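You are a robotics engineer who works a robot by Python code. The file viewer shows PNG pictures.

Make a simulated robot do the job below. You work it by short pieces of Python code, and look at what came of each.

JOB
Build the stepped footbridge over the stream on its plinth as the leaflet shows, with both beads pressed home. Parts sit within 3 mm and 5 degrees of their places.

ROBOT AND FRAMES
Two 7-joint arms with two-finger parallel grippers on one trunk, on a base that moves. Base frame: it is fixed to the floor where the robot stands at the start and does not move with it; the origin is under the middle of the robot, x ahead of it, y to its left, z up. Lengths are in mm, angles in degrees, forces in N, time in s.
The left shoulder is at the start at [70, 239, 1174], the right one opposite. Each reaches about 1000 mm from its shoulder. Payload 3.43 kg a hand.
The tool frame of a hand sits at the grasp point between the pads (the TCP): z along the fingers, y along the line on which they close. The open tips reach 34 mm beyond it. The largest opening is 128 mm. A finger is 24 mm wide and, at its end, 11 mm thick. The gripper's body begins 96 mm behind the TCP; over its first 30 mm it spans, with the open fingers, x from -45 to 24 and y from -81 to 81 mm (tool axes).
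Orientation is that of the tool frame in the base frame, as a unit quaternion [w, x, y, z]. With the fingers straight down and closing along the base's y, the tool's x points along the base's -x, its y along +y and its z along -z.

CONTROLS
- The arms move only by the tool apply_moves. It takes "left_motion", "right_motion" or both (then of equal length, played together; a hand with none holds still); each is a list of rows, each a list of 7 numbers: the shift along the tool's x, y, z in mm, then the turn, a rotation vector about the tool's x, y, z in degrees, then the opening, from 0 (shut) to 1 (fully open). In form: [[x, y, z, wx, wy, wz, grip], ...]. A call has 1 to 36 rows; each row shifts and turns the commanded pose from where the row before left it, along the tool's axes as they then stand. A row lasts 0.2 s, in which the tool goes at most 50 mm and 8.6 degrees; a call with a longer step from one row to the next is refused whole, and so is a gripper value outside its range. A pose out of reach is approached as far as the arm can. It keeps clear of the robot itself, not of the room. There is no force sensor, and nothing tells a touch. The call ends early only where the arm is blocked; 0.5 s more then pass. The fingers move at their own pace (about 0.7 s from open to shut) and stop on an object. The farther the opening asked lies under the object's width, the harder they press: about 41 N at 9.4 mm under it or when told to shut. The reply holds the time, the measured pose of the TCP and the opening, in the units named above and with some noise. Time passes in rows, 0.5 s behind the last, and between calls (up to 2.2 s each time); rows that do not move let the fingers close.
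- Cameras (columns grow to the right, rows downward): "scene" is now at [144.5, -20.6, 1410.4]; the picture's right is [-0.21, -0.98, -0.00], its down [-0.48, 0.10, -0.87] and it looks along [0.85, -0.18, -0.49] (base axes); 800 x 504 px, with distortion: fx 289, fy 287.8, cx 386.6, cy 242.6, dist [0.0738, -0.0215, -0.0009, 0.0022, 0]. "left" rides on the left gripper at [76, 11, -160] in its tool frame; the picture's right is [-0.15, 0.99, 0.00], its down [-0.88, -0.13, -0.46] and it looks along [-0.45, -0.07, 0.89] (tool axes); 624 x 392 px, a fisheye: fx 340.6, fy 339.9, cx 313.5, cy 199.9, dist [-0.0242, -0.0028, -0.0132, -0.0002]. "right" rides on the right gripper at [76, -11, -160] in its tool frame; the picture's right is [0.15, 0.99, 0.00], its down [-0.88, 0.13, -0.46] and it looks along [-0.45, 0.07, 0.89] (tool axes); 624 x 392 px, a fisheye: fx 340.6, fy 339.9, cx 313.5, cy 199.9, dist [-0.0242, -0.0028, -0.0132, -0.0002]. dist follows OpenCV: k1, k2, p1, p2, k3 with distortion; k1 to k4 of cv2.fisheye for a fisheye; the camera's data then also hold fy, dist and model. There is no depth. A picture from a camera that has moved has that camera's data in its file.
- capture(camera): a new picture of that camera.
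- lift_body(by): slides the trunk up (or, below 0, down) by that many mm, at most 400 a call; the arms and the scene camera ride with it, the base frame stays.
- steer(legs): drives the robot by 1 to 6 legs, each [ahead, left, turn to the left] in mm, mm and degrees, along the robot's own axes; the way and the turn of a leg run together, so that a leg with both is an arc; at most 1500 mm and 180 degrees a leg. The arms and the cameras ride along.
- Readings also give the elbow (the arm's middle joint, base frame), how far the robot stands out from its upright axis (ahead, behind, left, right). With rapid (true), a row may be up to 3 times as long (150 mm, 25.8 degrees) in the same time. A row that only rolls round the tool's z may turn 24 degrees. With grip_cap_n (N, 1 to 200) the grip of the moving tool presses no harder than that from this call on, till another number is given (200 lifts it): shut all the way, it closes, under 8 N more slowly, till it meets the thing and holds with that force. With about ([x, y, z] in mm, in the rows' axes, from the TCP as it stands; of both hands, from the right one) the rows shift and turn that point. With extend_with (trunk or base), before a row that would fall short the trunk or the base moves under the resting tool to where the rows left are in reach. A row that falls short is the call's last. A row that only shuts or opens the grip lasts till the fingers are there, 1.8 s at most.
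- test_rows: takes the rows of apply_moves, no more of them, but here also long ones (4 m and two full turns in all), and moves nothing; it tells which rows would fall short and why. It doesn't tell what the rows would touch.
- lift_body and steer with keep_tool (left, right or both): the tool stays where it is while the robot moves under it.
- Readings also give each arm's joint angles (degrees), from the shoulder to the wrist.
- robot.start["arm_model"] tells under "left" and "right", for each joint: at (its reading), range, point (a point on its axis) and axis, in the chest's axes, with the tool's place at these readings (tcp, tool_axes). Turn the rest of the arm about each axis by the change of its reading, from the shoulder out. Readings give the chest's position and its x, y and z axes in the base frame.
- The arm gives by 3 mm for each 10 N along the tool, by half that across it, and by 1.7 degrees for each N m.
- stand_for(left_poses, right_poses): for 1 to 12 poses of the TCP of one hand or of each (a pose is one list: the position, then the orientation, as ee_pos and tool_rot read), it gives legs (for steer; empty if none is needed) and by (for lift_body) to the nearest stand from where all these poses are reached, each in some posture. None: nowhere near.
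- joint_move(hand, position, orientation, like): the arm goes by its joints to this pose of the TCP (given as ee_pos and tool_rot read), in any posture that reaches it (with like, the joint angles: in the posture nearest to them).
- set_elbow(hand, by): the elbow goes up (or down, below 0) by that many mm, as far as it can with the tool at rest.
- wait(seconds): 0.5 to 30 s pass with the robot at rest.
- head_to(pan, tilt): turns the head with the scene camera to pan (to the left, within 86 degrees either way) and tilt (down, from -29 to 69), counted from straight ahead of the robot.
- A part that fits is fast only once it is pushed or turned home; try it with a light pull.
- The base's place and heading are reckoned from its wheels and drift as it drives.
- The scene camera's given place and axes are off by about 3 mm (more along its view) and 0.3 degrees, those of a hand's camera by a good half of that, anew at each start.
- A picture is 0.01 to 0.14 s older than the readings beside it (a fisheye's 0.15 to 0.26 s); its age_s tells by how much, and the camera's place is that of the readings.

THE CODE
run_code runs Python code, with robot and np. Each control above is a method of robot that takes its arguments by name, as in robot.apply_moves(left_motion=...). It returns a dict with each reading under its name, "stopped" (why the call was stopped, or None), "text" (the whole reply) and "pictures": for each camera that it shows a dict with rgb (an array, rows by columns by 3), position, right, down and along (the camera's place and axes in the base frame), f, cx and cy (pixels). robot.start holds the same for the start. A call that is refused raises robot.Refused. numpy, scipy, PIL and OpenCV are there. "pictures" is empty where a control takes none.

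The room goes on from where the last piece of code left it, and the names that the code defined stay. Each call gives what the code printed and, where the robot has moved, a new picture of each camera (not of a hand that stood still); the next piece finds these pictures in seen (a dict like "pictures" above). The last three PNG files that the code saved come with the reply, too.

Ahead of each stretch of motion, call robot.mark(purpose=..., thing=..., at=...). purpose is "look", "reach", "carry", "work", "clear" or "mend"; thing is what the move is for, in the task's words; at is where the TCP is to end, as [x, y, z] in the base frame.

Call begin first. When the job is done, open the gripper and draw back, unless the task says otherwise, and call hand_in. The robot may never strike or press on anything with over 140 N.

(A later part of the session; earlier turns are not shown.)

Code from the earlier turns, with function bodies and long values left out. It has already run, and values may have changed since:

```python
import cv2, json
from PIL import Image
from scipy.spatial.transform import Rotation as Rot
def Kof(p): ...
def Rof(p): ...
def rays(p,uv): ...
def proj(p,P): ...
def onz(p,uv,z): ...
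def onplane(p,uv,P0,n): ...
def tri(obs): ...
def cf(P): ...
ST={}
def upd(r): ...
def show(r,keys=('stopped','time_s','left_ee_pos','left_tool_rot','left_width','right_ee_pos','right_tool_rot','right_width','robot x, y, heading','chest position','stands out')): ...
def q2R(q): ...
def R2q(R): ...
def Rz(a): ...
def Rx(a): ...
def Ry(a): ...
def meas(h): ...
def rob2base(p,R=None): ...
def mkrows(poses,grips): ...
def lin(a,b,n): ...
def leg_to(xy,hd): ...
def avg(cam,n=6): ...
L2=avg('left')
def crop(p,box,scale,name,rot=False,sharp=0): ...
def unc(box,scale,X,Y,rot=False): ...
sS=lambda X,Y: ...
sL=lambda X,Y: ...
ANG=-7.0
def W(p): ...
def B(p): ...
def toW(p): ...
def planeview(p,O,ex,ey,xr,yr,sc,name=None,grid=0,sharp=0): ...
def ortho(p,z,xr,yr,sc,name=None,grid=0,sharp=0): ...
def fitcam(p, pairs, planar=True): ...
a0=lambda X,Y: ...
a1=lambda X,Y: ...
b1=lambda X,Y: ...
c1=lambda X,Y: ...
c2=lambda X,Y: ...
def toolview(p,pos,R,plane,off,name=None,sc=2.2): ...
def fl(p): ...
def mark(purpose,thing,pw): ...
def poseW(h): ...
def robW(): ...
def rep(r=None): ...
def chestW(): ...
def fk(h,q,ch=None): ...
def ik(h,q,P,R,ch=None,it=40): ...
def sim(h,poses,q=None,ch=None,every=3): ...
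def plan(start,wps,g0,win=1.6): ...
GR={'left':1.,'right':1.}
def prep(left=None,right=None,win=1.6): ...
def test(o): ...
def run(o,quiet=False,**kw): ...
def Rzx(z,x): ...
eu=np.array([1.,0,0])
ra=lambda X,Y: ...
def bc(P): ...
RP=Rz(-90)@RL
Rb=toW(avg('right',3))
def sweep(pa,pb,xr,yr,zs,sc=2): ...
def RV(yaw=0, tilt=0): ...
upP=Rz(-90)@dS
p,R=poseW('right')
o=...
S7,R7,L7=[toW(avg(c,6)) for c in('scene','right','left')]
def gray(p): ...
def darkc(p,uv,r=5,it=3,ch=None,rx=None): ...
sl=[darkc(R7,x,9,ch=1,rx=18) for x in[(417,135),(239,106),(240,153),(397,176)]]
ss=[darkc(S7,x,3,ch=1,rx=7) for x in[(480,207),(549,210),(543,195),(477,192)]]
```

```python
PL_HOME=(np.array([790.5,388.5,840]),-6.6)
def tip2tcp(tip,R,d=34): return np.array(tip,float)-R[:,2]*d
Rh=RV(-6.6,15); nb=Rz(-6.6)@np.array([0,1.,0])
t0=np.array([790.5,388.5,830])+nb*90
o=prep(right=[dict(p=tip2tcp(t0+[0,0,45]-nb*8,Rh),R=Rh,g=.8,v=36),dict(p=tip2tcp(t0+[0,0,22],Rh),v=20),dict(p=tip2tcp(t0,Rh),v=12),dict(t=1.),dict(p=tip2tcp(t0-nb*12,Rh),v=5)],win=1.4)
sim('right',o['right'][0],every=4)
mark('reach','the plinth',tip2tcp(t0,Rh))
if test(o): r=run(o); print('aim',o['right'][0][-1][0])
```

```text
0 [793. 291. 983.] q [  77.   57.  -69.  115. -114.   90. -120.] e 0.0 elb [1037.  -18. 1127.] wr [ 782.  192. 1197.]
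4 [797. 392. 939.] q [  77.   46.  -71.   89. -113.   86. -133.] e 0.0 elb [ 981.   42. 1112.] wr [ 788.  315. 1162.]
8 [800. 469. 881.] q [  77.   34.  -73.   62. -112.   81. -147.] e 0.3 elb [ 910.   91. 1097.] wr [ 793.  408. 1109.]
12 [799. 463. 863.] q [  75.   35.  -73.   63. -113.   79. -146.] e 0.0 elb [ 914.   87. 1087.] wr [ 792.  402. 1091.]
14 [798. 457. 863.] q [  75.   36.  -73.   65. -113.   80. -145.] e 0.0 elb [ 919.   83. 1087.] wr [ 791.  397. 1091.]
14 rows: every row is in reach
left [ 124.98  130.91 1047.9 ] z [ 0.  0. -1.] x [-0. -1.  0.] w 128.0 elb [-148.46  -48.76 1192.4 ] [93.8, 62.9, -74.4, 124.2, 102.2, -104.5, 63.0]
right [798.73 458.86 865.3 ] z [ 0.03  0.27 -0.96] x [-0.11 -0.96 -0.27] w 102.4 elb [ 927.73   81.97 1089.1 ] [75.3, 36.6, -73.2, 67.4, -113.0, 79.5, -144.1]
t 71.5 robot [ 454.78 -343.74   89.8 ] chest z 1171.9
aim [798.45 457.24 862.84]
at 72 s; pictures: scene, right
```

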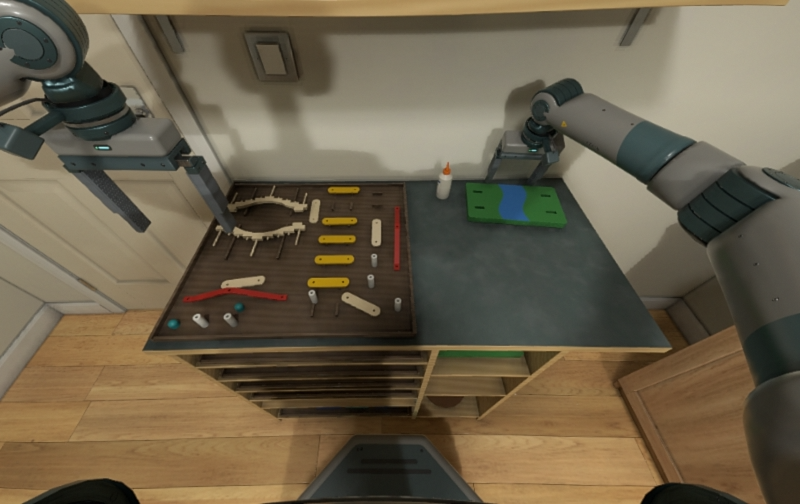

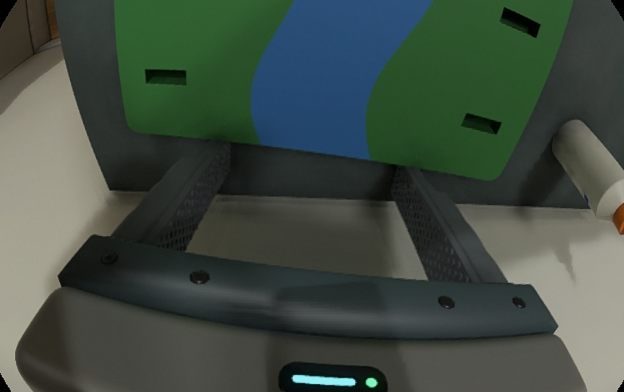

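```python
R8,S8=toW(avg('right',3)),toW(seen['scene'])
sl8=[darkc(R8,x,14,ch=1,rx=30) for x in[(166,77),(481,124),(520,23)]]
print(onz(R8,sl8,840)); print(onz(R7,sl[:3],840))
ss8=[darkc(S8,x+[0.5,1.5],3,ch=1,rx=7) for x in ss]
print(onz(S8,ss8,840)-onz(S7,ss,840))
crop(R8,(120,50,220,105),10,'a.png')
```

```text
[[879.99 403.11 840.  ]
 [706.53 423.27 840.  ]
 [699.32 360.3  840.  ]]
[[698.68 366.86 840.  ]
 [874.11 346.8  840.  ]
 [880.72 410.39 840.  ]]
[[ 0.63 -5.88  0.  ]
 [ 1.49 -6.38  0.  ]
 [ 0.15 -6.27  0.  ]
 [-1.   -6.23  0.  ]]
at 75 s; pictures: a.png
```

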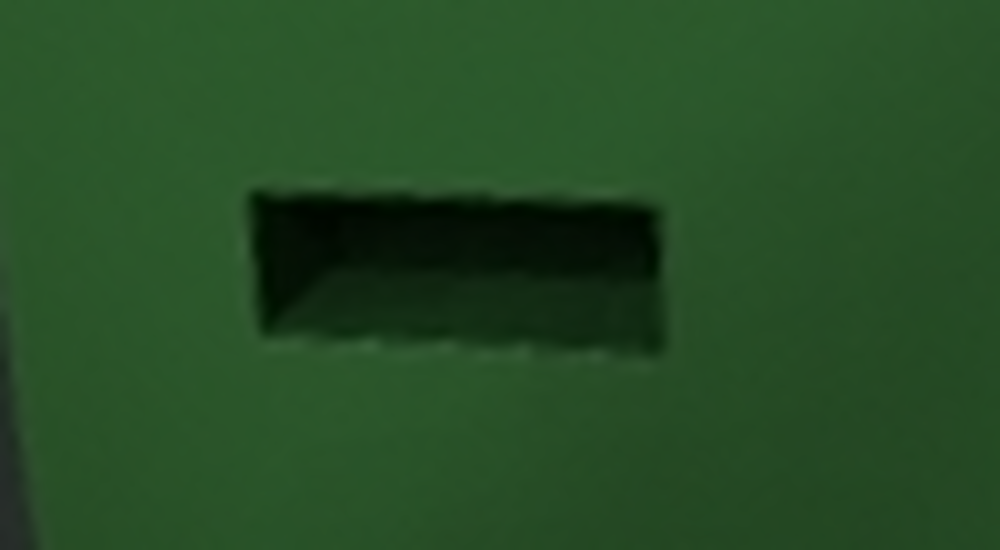

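```python
p,R=poseW('right')
Re=RV(0.7,15)
te=np.array([700,115+85.5,832.5])
t1=t0-nb*100+[0,0,2.5]
o=prep(right=[dict(p=tip2tcp(t1,Rh),R=Rh,v=24),dict(p=tip2tcp(te+[8,45,0],RV(-4,15)),R=RV(-4,15),v=26),dict(p=tip2tcp(te,Re),R=Re,v=16)],win=2.5)
mark('carry','the plinth',tip2tcp(te,Re))
if test(o): r=run(o); print('aim',o['right'][0][-1][0])
```

```text
16 rows: every row is in reach
left [ 124.31  132.24 1048.  ] z [ 0.  0. -1.] x [-0. -1.  0.] w 128.0 elb [-148.42  -50.77 1193.3 ] [93.8, 62.8, -74.4, 124.0, 102.1, -104.5, 62.9]
right [698.87 195.63 867.9 ] z [-0.    0.26 -0.96] x [ 0.01 -0.96 -0.26] w 102.5 elb [1012.56   -0.1  1068.7 ] [67.9, 51.7, -75.1, 127.2, -117.4, 91.0, -108.5]
t 78.9 robot [ 454.79 -343.84   89.8 ] chest z 1171.9
aim [700.11 191.7  865.34]
at 79 s; pictures: scene, right
```

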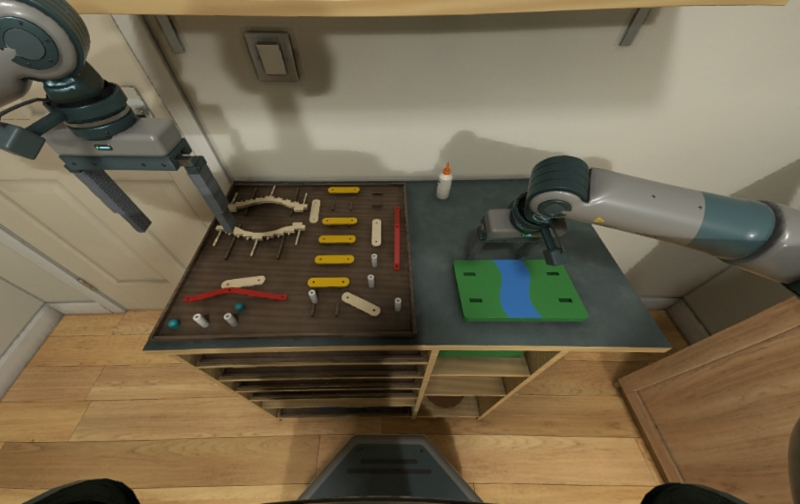

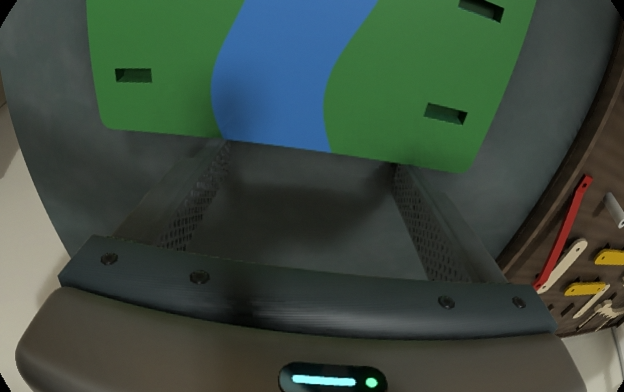

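```python
R9,S9=toW(avg('right',3)),toW(avg('scene',4))
sl9=[darkc(R9,x,13,ch=1,rx=30) for x in[(134,75),(446,114)]]
print(onz(R9,sl9,840))
ss9=[darkc(S9,x,4,ch=1,rx=10) for x in[(476,300),(565,300),(552,273),(470,273)]]
print(onz(S9,ss9,840))
ortho(L7,836,(20,280),(190,400),5.8,'a.png',10,.5)
ortho(toW(L2),836,(20,280),(190,330),5.8,'b.png',10,.5)
ortho(R9,840,(580,860),(100,210),5,'c.png',10,.5)
```

```text
[[809.29 152.41 840.  ]
 [632.03 149.5  840.  ]]
[[639.42  82.54 840.  ]
 [819.31  84.63 840.  ]
 [818.19 149.54 840.  ]
 [638.42 146.76 840.  ]]
at 84 s; pictures: a.png, b.png, c.png
```

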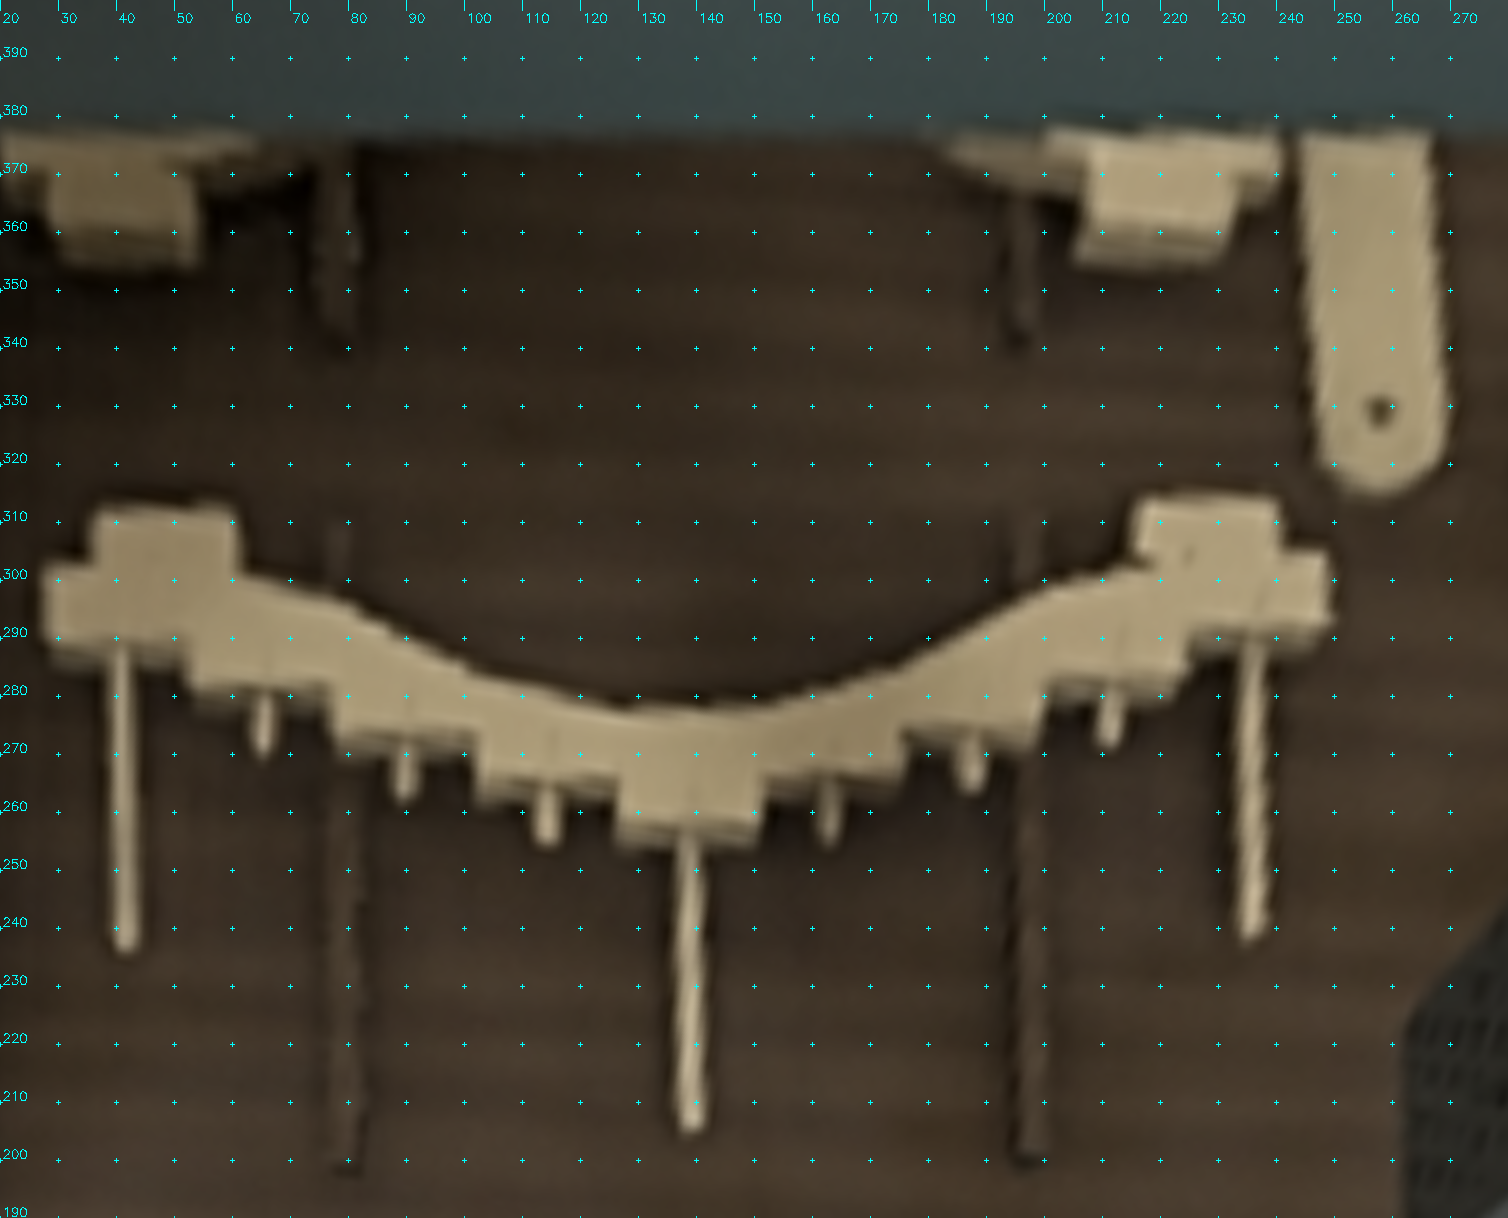

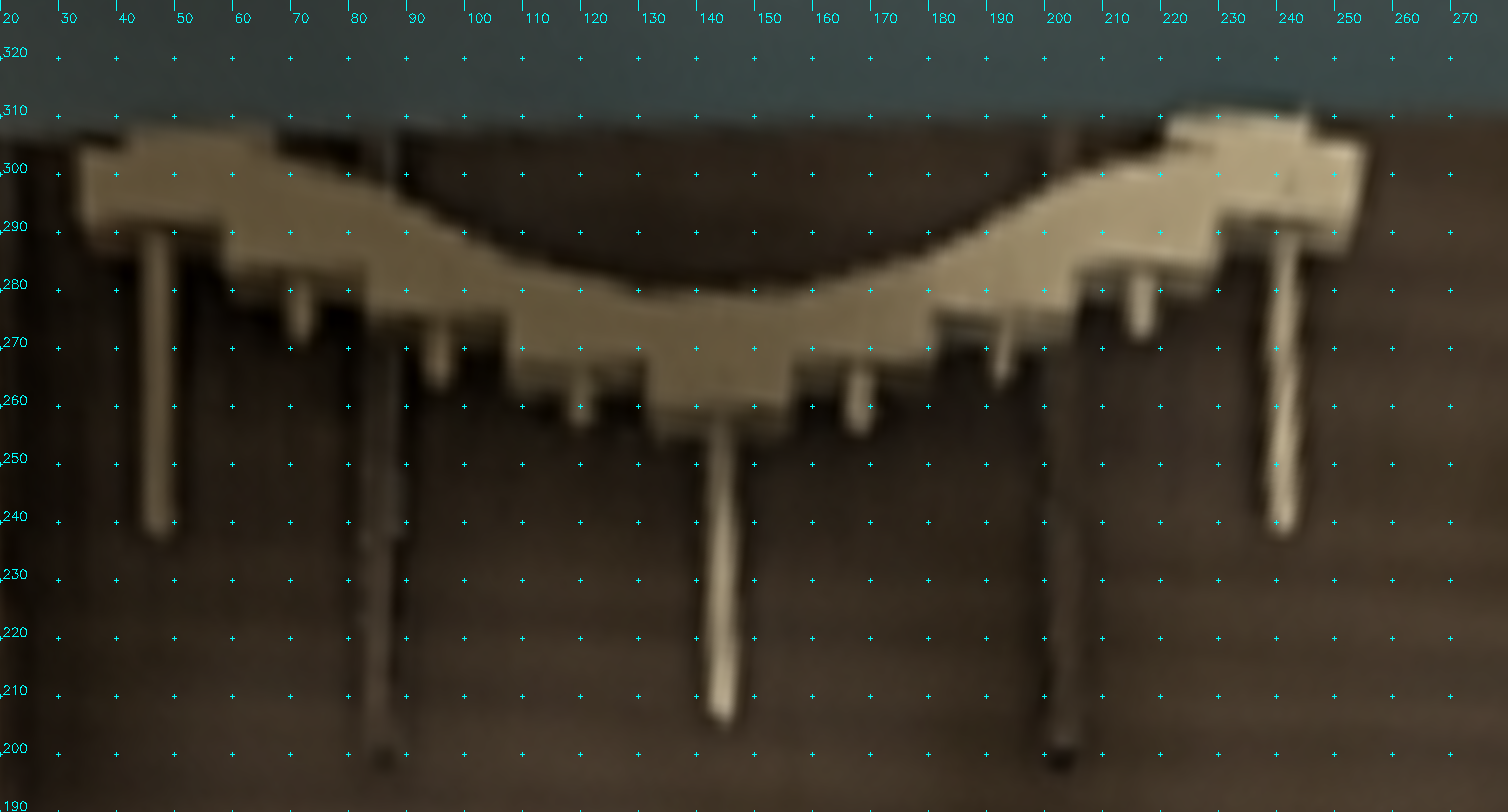

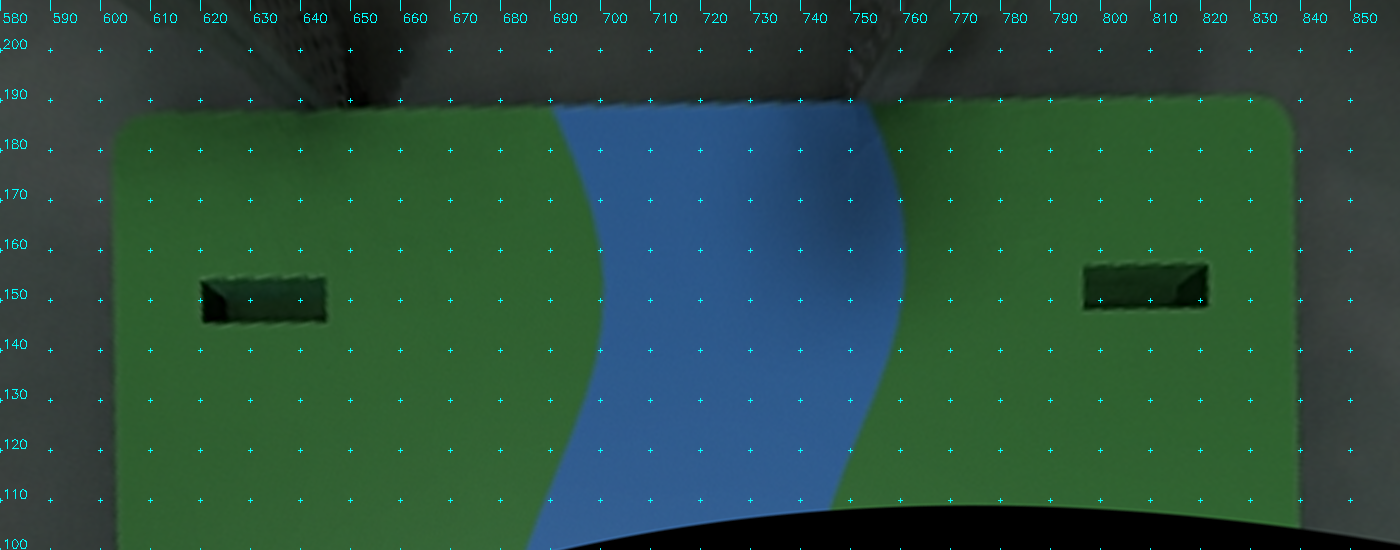

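```python
def campose(h,P,R,ref=None):
    pic={'left':L7,'right':R7}[h];q={k:pic[k] for k in('f','fy','cx','cy','dist','model')}
    t,Rc=HE[h];q['position']=P+R@t;M=R@Rc;q['right'],q['down'],q['along']=M.T;return q
def nomHE(sg):
    al=np.array([-76,-sg*11,150.]);al/=np.linalg.norm(al);ri=np.array([-sg*11,76,0.]);ri/=np.linalg.norm(ri)
    return np.array([76,sg*11,-160.]),np.stack([ri,np.cross(al,ri),al],1)
HE={'left':nomHE(1),'right':nomHE(-1)}
for h,pic in(('left',toW(robot.capture(camera='left')['pictures']['left'])),('right',R9)):
    P,R=poseW(h);print(h,R.T@(pic['position']-P),(R.T@Rof(pic)).T.round(4).tolist(),HE[h][1].T.round(4).tolist())
key=np.array([[721+x,119+y,840+z] for x,zz in((-98,13),(0,45),(98,13)) for y in(-44,44) for z in(zz-13,zz+75)])
best=[]
for yaw in range(150,200,5):
  for pit in range(-20,30,4):
    z=Rz(yaw)@Ry(pit)@eu;R=Rzx(z,(0,0,1));C=np.array([960,235,1035.]);P=C-R@HE['right'][0]
    uv=proj(campose('right',P,R),key);u,v=uv.T
    m=min((v-5).min(),(u-25).min(),(225-v).min(),np.maximum(np.hypot(u-290,np.clip(140-v,0,None))*(u<290)-np.clip(v-140,0,None)*.35,140-v).min())
    best.append((round(m,1),yaw,pit,(P+34*z).round()))
for b in sorted(best,key=lambda b:-b[0])[:10]:print(b)
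```

```text
left [  76.47   10.88 -161.  ] [[-0.1446, 0.9895, 0.0015], [-0.8812, -0.128, -0.4551], [-0.4501, -0.0672, 0.8904]] [[-0.1432, 0.9897, 0.0], [-0.881, -0.1275, -0.4557], [-0.451, -0.0653, 0.8901]]
right [  76.1   -11.12 -160.58] [[0.1482, 0.989, -0.0034], [-0.8798, 0.1303, -0.4571], [-0.4516, 0.0707, 0.8894]] [[0.1432, 0.9897, 0.0], [-0.881, 0.1275, -0.4557], [-0.451, 0.0653, 0.8901]]
(np.float64(3.2), 190, 20, array([804., 219., 897.]))
(np.float64(2.6), 185, 20, array([803., 232., 897.]))
(np.float64(0.2), 195, 20, array([806., 205., 897.]))
(np.float64(-1.1), 180, 20, array([804., 246., 897.]))
(np.float64(-6.1), 175, 20, array([805., 260., 897.]))
(np.float64(-7.9), 175, 24, array([815., 259., 887.]))
(np.float64(-10.6), 180, 24, array([814., 246., 887.]))
(np.float64(-13.0), 185, 24, array([813., 233., 887.]))
(np.float64(-13.1), 170, 24, array([818., 271., 887.]))
(np.float64(-15.1), 170, 20, array([808., 273., 897.]))
at 86 s; pictures: none, as the robot has not moved
```

```python
ims=[]
def obs_pose(C,yaw,pit,roll=0):
    z=Rz(yaw)@Ry(pit)@eu;R=Rzx(z,(0,0,1))@Rz(roll);return np.array(C,float)-R@HE['right'][0],R
for C,yaw,pit,roll in[((975,235,1020),170,14,0),((975,235,1020),175,20,-15),((975,235,1020),175,8,15),((985,200,1010),160,14,0)]:
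    P,R=obs_pose(C,yaw,pit,roll);c=campose('right',P,R);im=(Rb['rgb']*.6).astype(np.uint8)
    for y in(-32,32):
        for i in range(9):
            a=np.array([721+24.5*(i-4),119+y,840+45-8*abs(i-4)]);uv=proj(c,[a,a+[0,0,52 if i%4==0 else 10]]).astype(int)
            cv2.line(im,tuple(map(int,uv[0])),tuple(map(int,uv[1])),(255,255,0),1)
    cv2.polylines(im,[proj(c,[[721+a,119+b,840] for a,b in((-120,-70),(120,-70),(120,70),(-120,70))]).astype(np.int32)],True,(0,255,0))
    ims.append(im);print(P+34*R[:,2],P-236*R[:,2])
Image.fromarray(np.vstack([np.hstack(ims[:2]),np.hstack(ims[2:])])).save('a.png')
```

```text
[809.64 275.33 899.32] [1067.64  229.83  964.64]
[820.08 278.97 887.34] [1072.83  256.85  979.69]
[793.4  241.81 917.49] [1059.76  218.51  955.06]
[829.15 268.43 889.32] [1075.33  178.83  954.64]
at 86 s; pictures: a.png
```

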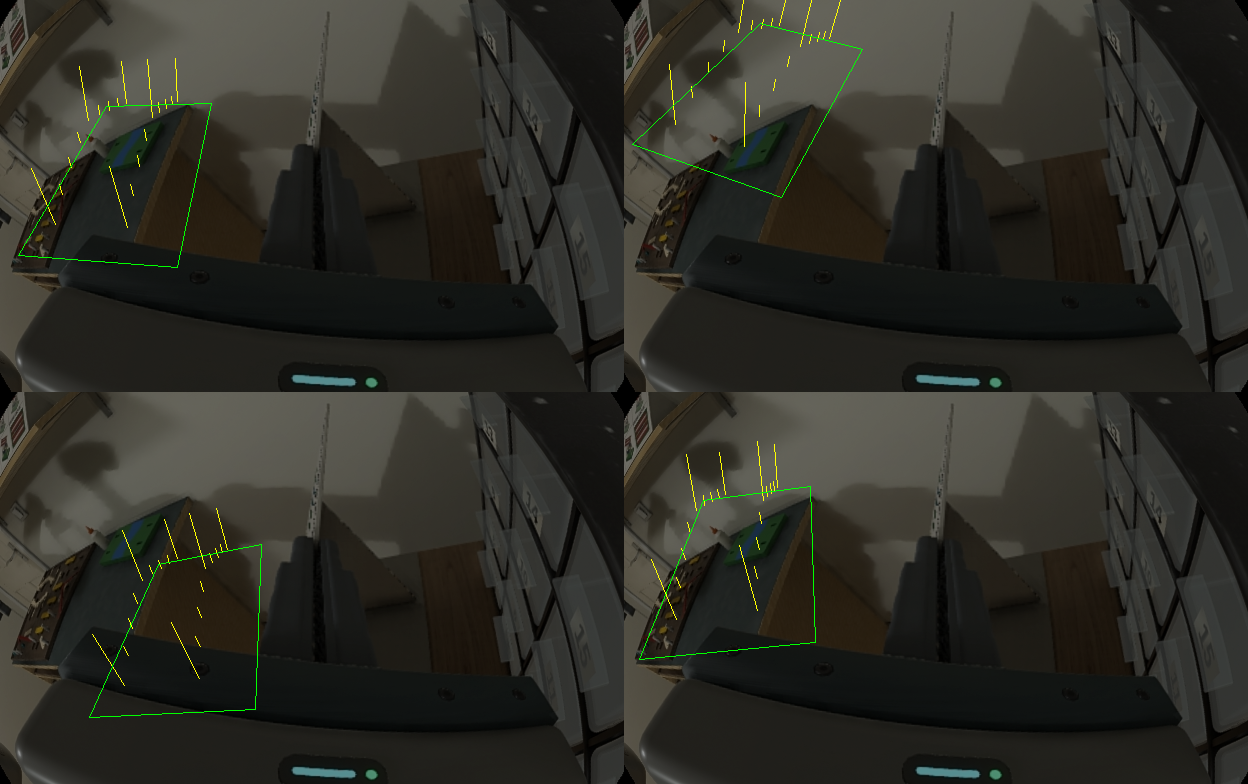

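```python
OBS=obs_pose((972,235,1020),175,16)
p,R=poseW('right')
RA=RV(0.6,45)
K=np.array([138.9,232,826.])
GA=K-RA[:,0]*12-RA[:,2]*34
preA=GA-RA[:,2]*26
o=prep(right=[dict(p=p+[0,10,4],v=10),dict(p=p+[15,25,55],v=30,g=.6),dict(p=(800,250,925),R=Rzx((-.6,.1,-.8),(-.8,-.3,.6)),g=.2),dict(p=OBS[0],R=OBS[1],g=0.02)],
       left=[dict(p=preA-RA[:,2]*25+[0,0,15],R=RA,g=.3,v=30,w=6),dict(p=preA,v=16,g=.24)],win=2)
sim('right',o['right'][0],every=4);sim('left',o['left'][0],every=4);test(o)
```

```text
0 [699. 196. 868.] q [  68.   51.  -75.  126. -117.   91. -109.] e 0.0 elb [1009.    1. 1070.] wr [ 699.  133. 1096.]
4 [713. 219. 914.] q [  72.   52.  -72.  123. -111.   93. -112.] e 0.0 elb [1013.    5. 1096.] wr [ 715.  159. 1143.]
8 [744. 231. 924.] q [  70.   56.  -66.  112.  -96.   88. -102.] e 0.0 elb [1034.  -21. 1096.] wr [ 789.  204. 1154.]
12 [774. 241. 924.] q [ 65.  61. -61. 103. -83.  81. -90.] e 0.0 elb [1054.  -54. 1090.] wr [ 873.  227. 1138.]
16 [804. 251. 922.] q [ 59.  65. -57.  94. -67.  73. -82.] e 0.0 elb [1071.  -88. 1081.] wr [ 958.  230. 1100.]
20 [833. 256. 907.] q [ 47.  62. -52.  75. -39.  77. -94.] e 0.0 elb [1062.  -96. 1039.] wr [1051.  239.  997.]
22 [841. 258. 903.] q [ 45.  61. -51.  71. -33.  80. -96.] e 0.1 elb [1057.  -95. 1025.] wr [1067.  238.  968.]
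0 [ 124.  132. 1048.] q [  93.   62.  -75.  123.  102. -104.   62.] e 0.1 elb [-149.  -45. 1194.] wr [ 124.  132. 1284.]
4 [130. 151. 994.] q [ 85.  67. -74. 135.  80. -93.  67.] e 0.0 elb [-165.  -73. 1161.] wr [ 131.   80. 1219.]
8 [138. 177. 921.] q [ 69.  70. -81. 144.  36. -79.  79.] e 0.0 elb [-175. -103. 1110.] wr [ 140.   21. 1098.]
12 [139. 198. 877.] q [ 62.  68. -84. 139.  23. -75.  81.] e 0.0 elb [-168.  -99. 1084.] wr [ 141.   31. 1044.]
22 rows: every row is in reach
at 89 s; pictures: scene
```

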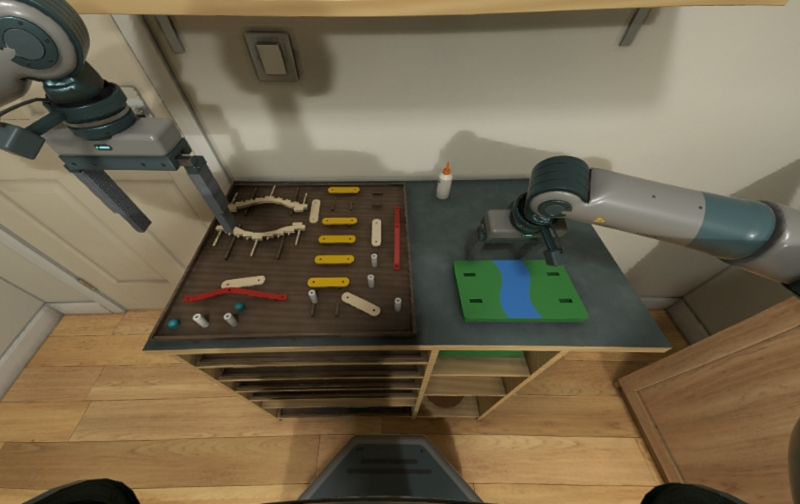

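```python
LOG=[]
def snap(h,n=3):
    p=toW(avg(h,n))
    if h!='scene':
        p['tcp']=poseW(h);p['w']=ST[h+'_width'];p['h']=h;p['q']=list(ST[h+'_joint angles'])
        P,R=p['tcp'];p['he']=np.r_[R.T@(p['position']-P),Rot.from_matrix(HE[h][1].T@R.T@Rof(p)).as_rotvec(degrees=True)]
    LOG.append(p);return p
o=prep(right=[dict(p=p+[0,10,4],v=10),dict(p=p+[15,25,55],v=30,g=.6),dict(p=(800,250,925),R=Rzx((-.6,.1,-.8),(-.8,-.3,.6)),g=.2),dict(p=OBS[0],R=OBS[1],g=0.02)],
       left=[dict(p=preA+[0,5,50],R=RA,g=.3,v=26,w=6),dict(p=preA,v=16,g=.24)],win=2)
mark('reach','the first arch',preA)
if test(o):
    r=run(o)
    L10,R10=snap('left',4),snap('right',6);print(L10['he'],R10['he'])
    crop(L10,(60,20,570,260),3,'a.png',rot=True,sharp=.5)
```

```text
22 rows: every row is in reach
left [138.63 197.77 877.9 ] z [-0.01  0.71 -0.7 ] x [ 0.01 -0.7  -0.71] w 30.8 elb [-168.65 -104.23 1090.  ] [63.3, 68.2, -85.8, 140.1, 22.7, -74.5, 82.1]
right [841.55 253.75 899.8 ] z [-0.96  0.08 -0.27] x [-0.27  0.04  0.96] w 3.4 elb [1058.58 -100.84 1020.7 ] [43.1, 61.2, -48.4, 71.9, -34.1, 79.5, -94.3]
t 95.0 robot [ 454.79 -343.84   89.8 ] chest z 1172.9
[  76.77   11.33 -161.05    0.16   -0.16    0.23] [  75.87  -11.55 -159.67    0.03   -0.06   -0.3 ]
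at 98 s; pictures: scene, right, left, a.png
```

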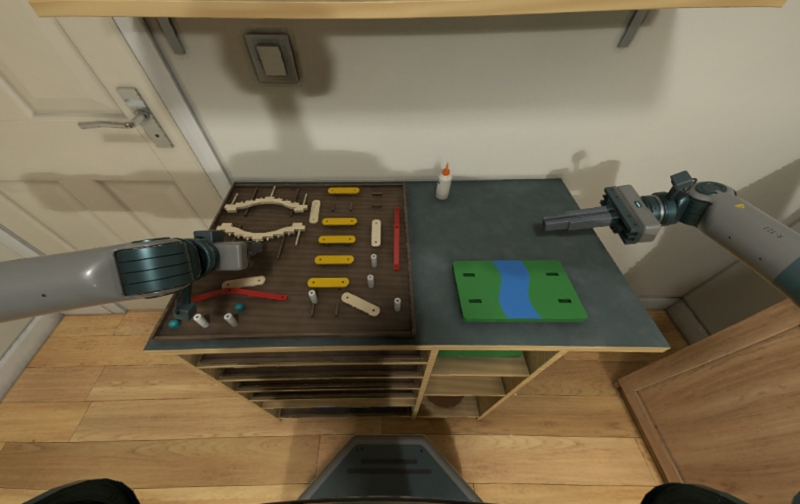

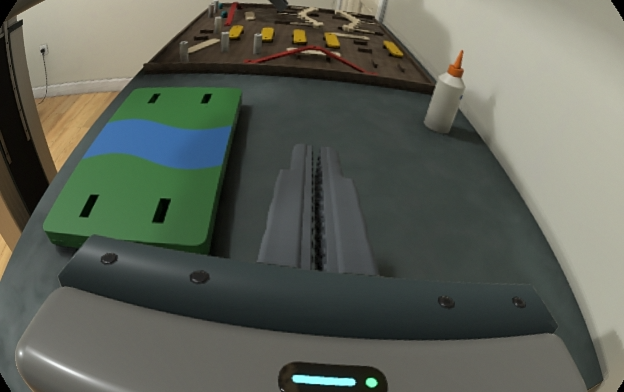

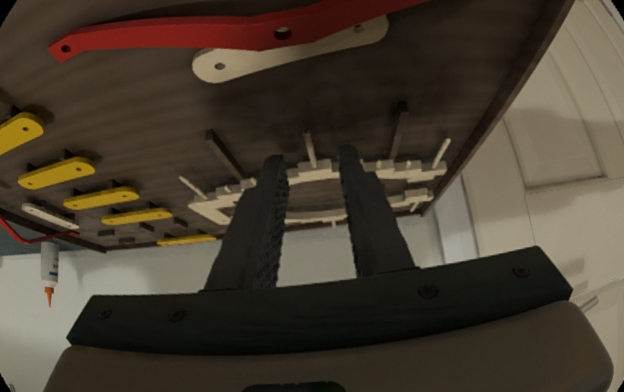

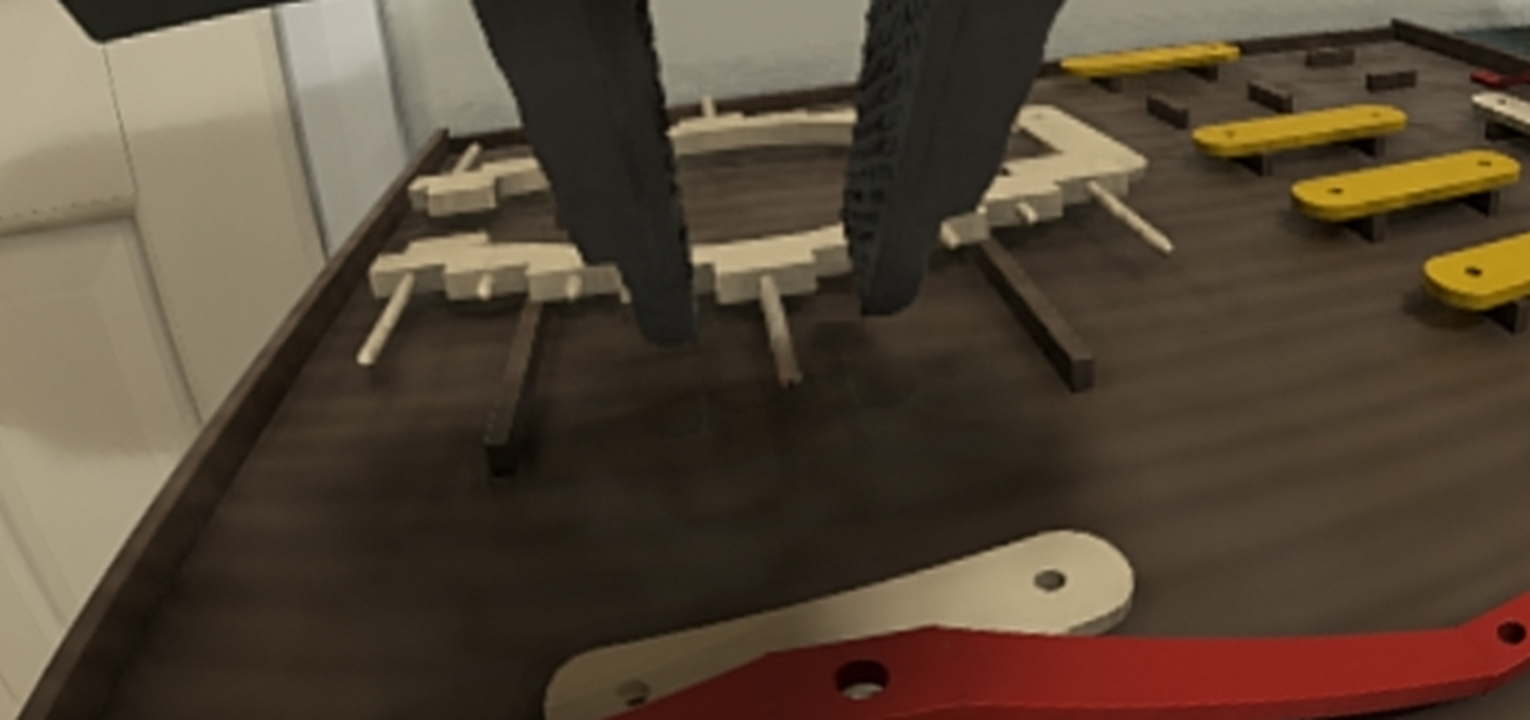

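```python
def toolcam(p,h,he=None):
    q=dict(p);t,Rc=he or HE[h];q['position']=t;q['right'],q['down'],q['along']=Rc.T;return q
def overlay(p,lines,box,sc,rot=False,col=(0,255,255),sharp=.5,pts=None,gam=1.):
    c=crop(p,box,sc,None,False,sharp);x0,y0=max(int(box[0]),0),max(int(box[1]),0)
    if gam!=1: c=(255*(c/255.)**gam).astype(np.uint8)
    for L in lines:
        L=np.asarray(L,float)
        if len(L)>1 and len(L)<12: L=np.vstack([np.linspace(a,b,8) for a,b in zip(L[:-1],L[1:])])
        uv=(proj(p,L)-[x0,y0]+.5)*sc-.5
        if len(L)==1: cv2.drawMarker(c,tuple(np.round(uv[0]).astype(int).tolist()),(255,0,255),cv2.MARKER_CROSS,9,1)
        else: cv2.polylines(c,[np.round(uv*16).astype(np.int32)],False,col,1,cv2.LINE_AA,4)
    if pts is not None:
        for u in (np.asarray(pts)-[x0,y0]+.5)*sc-.5: cv2.circle(c,tuple(np.round(u*16).astype(int).tolist()),20,(255,0,255),-1,cv2.LINE_AA,4)
    return c[::-1,::-1].copy() if rot else c
def finger_lines(w):
    L=[]
    for sg in(-1,1):
        y=sg*w/2;y2=sg*(w/2+11)
        L+=[[[12,y,-90],[12,y,34],[-12,y,34],[-12,y,-90]],[[12,y,34],[12,y2,34],[12,y2,0]]]
    return L
def save(name,*rows): Image.fromarray(np.vstack([np.hstack(r) if isinstance(r,(list,tuple)) else r for r in rows])).save(name)
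save('a.png',[overlay(toolcam(L7,'left'),finger_lines(128),(160,155,230,225),10,gam=.6),overlay(toolcam(L7,'left'),finger_lines(128),(400,125,470,195),10,gam=.6)],
 overlay(toolcam(L10,'left'),finger_lines(30.8),(245,135,385,205),10,gam=.6))
lA=lambda X,Y:unc((60,20,570,260),3,X,Y,True)
pairs={'cA1':((633,692),(329,109)),'cA2':((1050,579),(273.5,125)),'r1m':((861,679),(296,87.5)),'r1b':((1511,632),(215,100)),'y1l':((1473,271),(172.5,139))}
for k,(a,b) in pairs.items():
    a=darkc(L10,lA(*a),{'r1m':14,'y1l':5}.get(k,8),ch=0);b=darkc(L7,b,4,ch=0);print(k,a,b,tri([(L10,a),(L7,b)]))
lB=lambda X,Y:unc((215,150,430,292),7,X,Y,True)
for k,a,b in[('pinM',(791,378),(837,833)),('pinL',(367,358),(262,745)),('pinR',(1166,247),(1337,593)),('ribL top',(499,441),(492,925)),('ribR top',(1082,358),(1180,812))]: print(k,tri([(L10,lA(*a)),(L7,lB(*b))]))
```

```text
cA1 [356.75  26.86] [327.23 107.61] (array([108.45, 133.7 , 827.2 ]), [array([ 0.7, -0.2]), array([-0.3,  0.1])])
cA2 [219.15  65.92] [273.45 124.43] (array([172.29, 143.45, 828.89]), [array([ 0.8, -0.1]), array([-0.3, -0. ])])
r1m [283.04  35.02] [295.94  87.05] (array([137.11, 100.09, 861.91]), [array([ 0.5, -0.1]), array([-0.1,  0. ])])
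r1b [65.27 48.41] [214.84  99.2 ] (array([234.23, 100.56, 829.29]), [array([1.3, 0.2]), array([-0.5, -0.3])])
y1l [ 78.21 168.85] [171.99 136.66] (array([265.38, 136.02, 869.76]), [array([-29.3,   3.7]), array([13.7,  5.9])])
pinM (array([139.46, 205.94, 837.32]), [array([ 0.8, -0.2]), array([-0.4,  0.1])])
pinL (array([ 42.84, 236.49, 838.01]), [array([ 1. , -0.3]), array([-0.5,  0.3])])
pinR (array([235.36, 237.61, 838.37]), [array([ 0.8, -0.1]), array([-0.5, -0.1])])
ribL top (array([ 80.23, 199.  , 834.71]), [array([ 1.7, -0.5]), array([-0.8,  0.4])])
ribR top (array([199.02, 202.36, 833.1 ]), [array([ 1. , -0.1]), array([-0.5, -0.1])])
at 98 s; pictures: a.png
```

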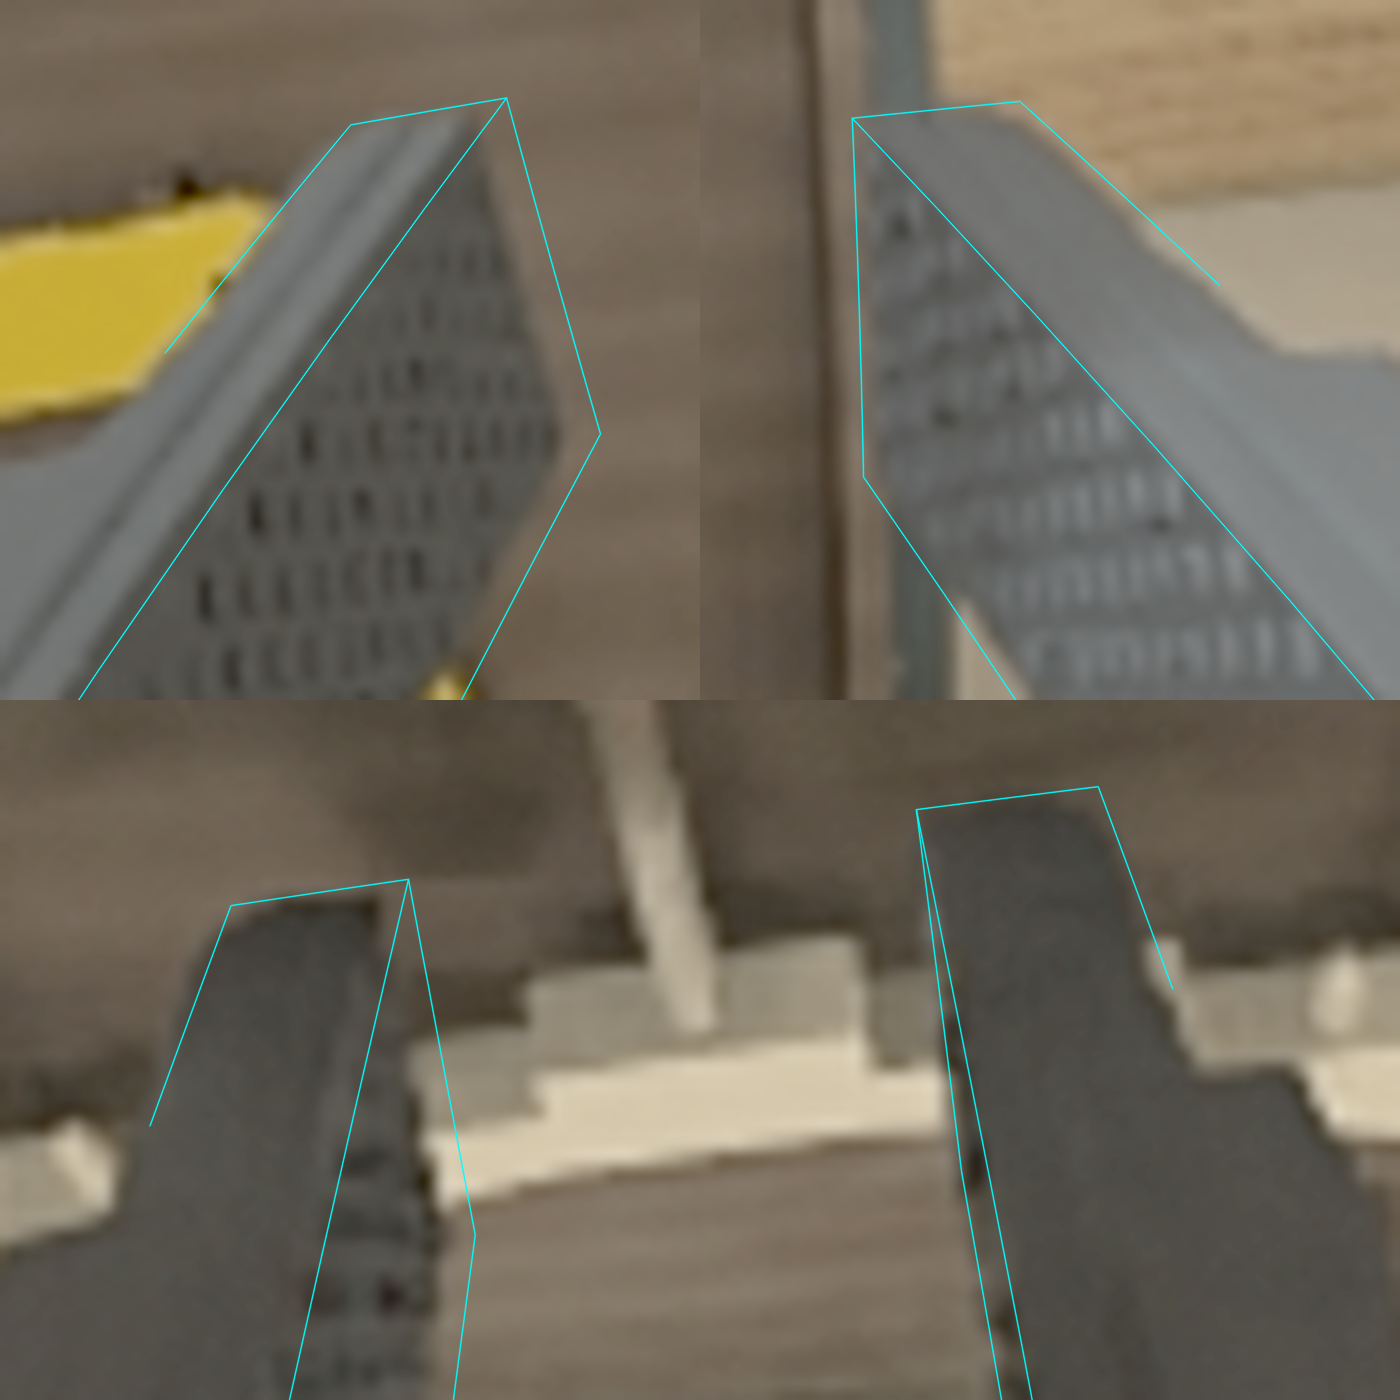

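```python
CMD={h:poseW(h) for h in('left','right')}
def adv(h,rows):
    p,R=CMD[h]
    for x in rows: p=p+R@np.array(x[:3]);R=R@Rot.from_rotvec(x[3:6],degrees=True).as_matrix()
    CMD[h]=(p,R)
def dev(h):
    p,R=poseW(h);return np.r_[p-CMD[h][0],Rot.from_matrix(R@CMD[h][1].T).as_rotvec(degrees=True)]
def rep(r=None,hs=('left','right')):
    if r is not None and r.get('stopped'): print('STOPPED',r['stopped'])
    for h in hs:
        p,R=poseW(h); print(h,p,'w',ST[h+'_width'],'dev',dev(h),'elb',W(ST[h+'_elbow']).round(),np.round(ST[h+'_joint angles']),'t',ST['time_s'],'chest',ST['chest position'][2])
def run(o,quiet=False,**kw):
    n=len(next(iter(o.values()))[1])
    for i in range(0,n,36):
        r=upd(robot.apply_moves(**{h+'_motion':v[1][i:i+36] for h,v in o.items()},**kw))
        for h,v in o.items(): GR[h]=v[1][i:i+36][-1][6];adv(h,v[1][i:i+36])
        if r['stopped']:
            for h in o: CMD[h]=poseW(h)
            break
    if not quiet or r['stopped']: rep(r,list(o))
    return r
def prep(left=None,right=None,win=1.6,frm=None):
    out={}
    for h,w in(('left',left),('right',right)):
        if w: ps,gs=plan(frm or CMD[h],w,GR[h],win); out[h]=(ps,mkrows(ps,gs))
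    n=max(len(v[1]) for v in out.values())
    for h,(ps,rows) in out.items(): rows+=[[0.]*6+[rows[-1][6]] for _ in range(n-len(rows))]
    return out
def grip(h,g,**kw):
    r=upd(robot.apply_moves(**{h+'_motion':[[0,0,0,0,0,0,float(g)]]},**kw));GR[h]=g;rep(r,[h]);return r
K=np.array([138.8,232,829.])
GA=K-RA[:,0]*12-RA[:,2]*34
mark('reach','the first arch',GA)
r=run(prep(left=[dict(p=GA,R=RA,g=.14,v=9)]))
L11=snap('left',3)
grip('left',0)
L12=snap('left',3)
mark('carry','the first arch',GA+[0,0,45])
r=run(prep(left=[dict(p=GA+[0,0,10],v=7),dict(p=GA+[0,0,45],v=20)]))
L13=snap('left',3)
for a in(L11,L12,L13):print(a['he'])
save('a.png',*[crop(a,(130,105,500,245),4,None,True,.5) for a in(L11,L12,L13)])
```

```text
left [138.44 214.07 860.  ] w 18.0 dev [-0.52 -2.38 -1.53 -0.62 -0.1  -0.03] elb [-165.  -94. 1083.] [ 62.  67. -86. 136.  23. -72.  81.] t 100.4 chest 1172.9
left [140.33 215.11 860.8 ] w 2.2 dev [ 1.37 -1.34 -0.73 -0.21 -0.12 -0.13] elb [-164.  -95. 1083.] [ 62.  67. -86. 136.  22. -72.  81.] t 102.0 chest 1172.9
left [140.47 215.63 905.2 ] w 2.1 dev [ 1.51 -0.82 -1.33 -0.4  -0.1  -0.21] elb [-167.  -93. 1099.] [ 66.  68. -83. 139.  30. -75.  79.] t 104.4 chest 1172.9
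[  74.33   11.17 -161.41   -0.08   -0.12    0.16]
[  75.45   10.23 -161.23   -0.1     0.02    0.13]
[  77.24   11.32 -159.25   -0.08    0.08    0.2 ]
at 105 s; pictures: scene, left, a.png
```

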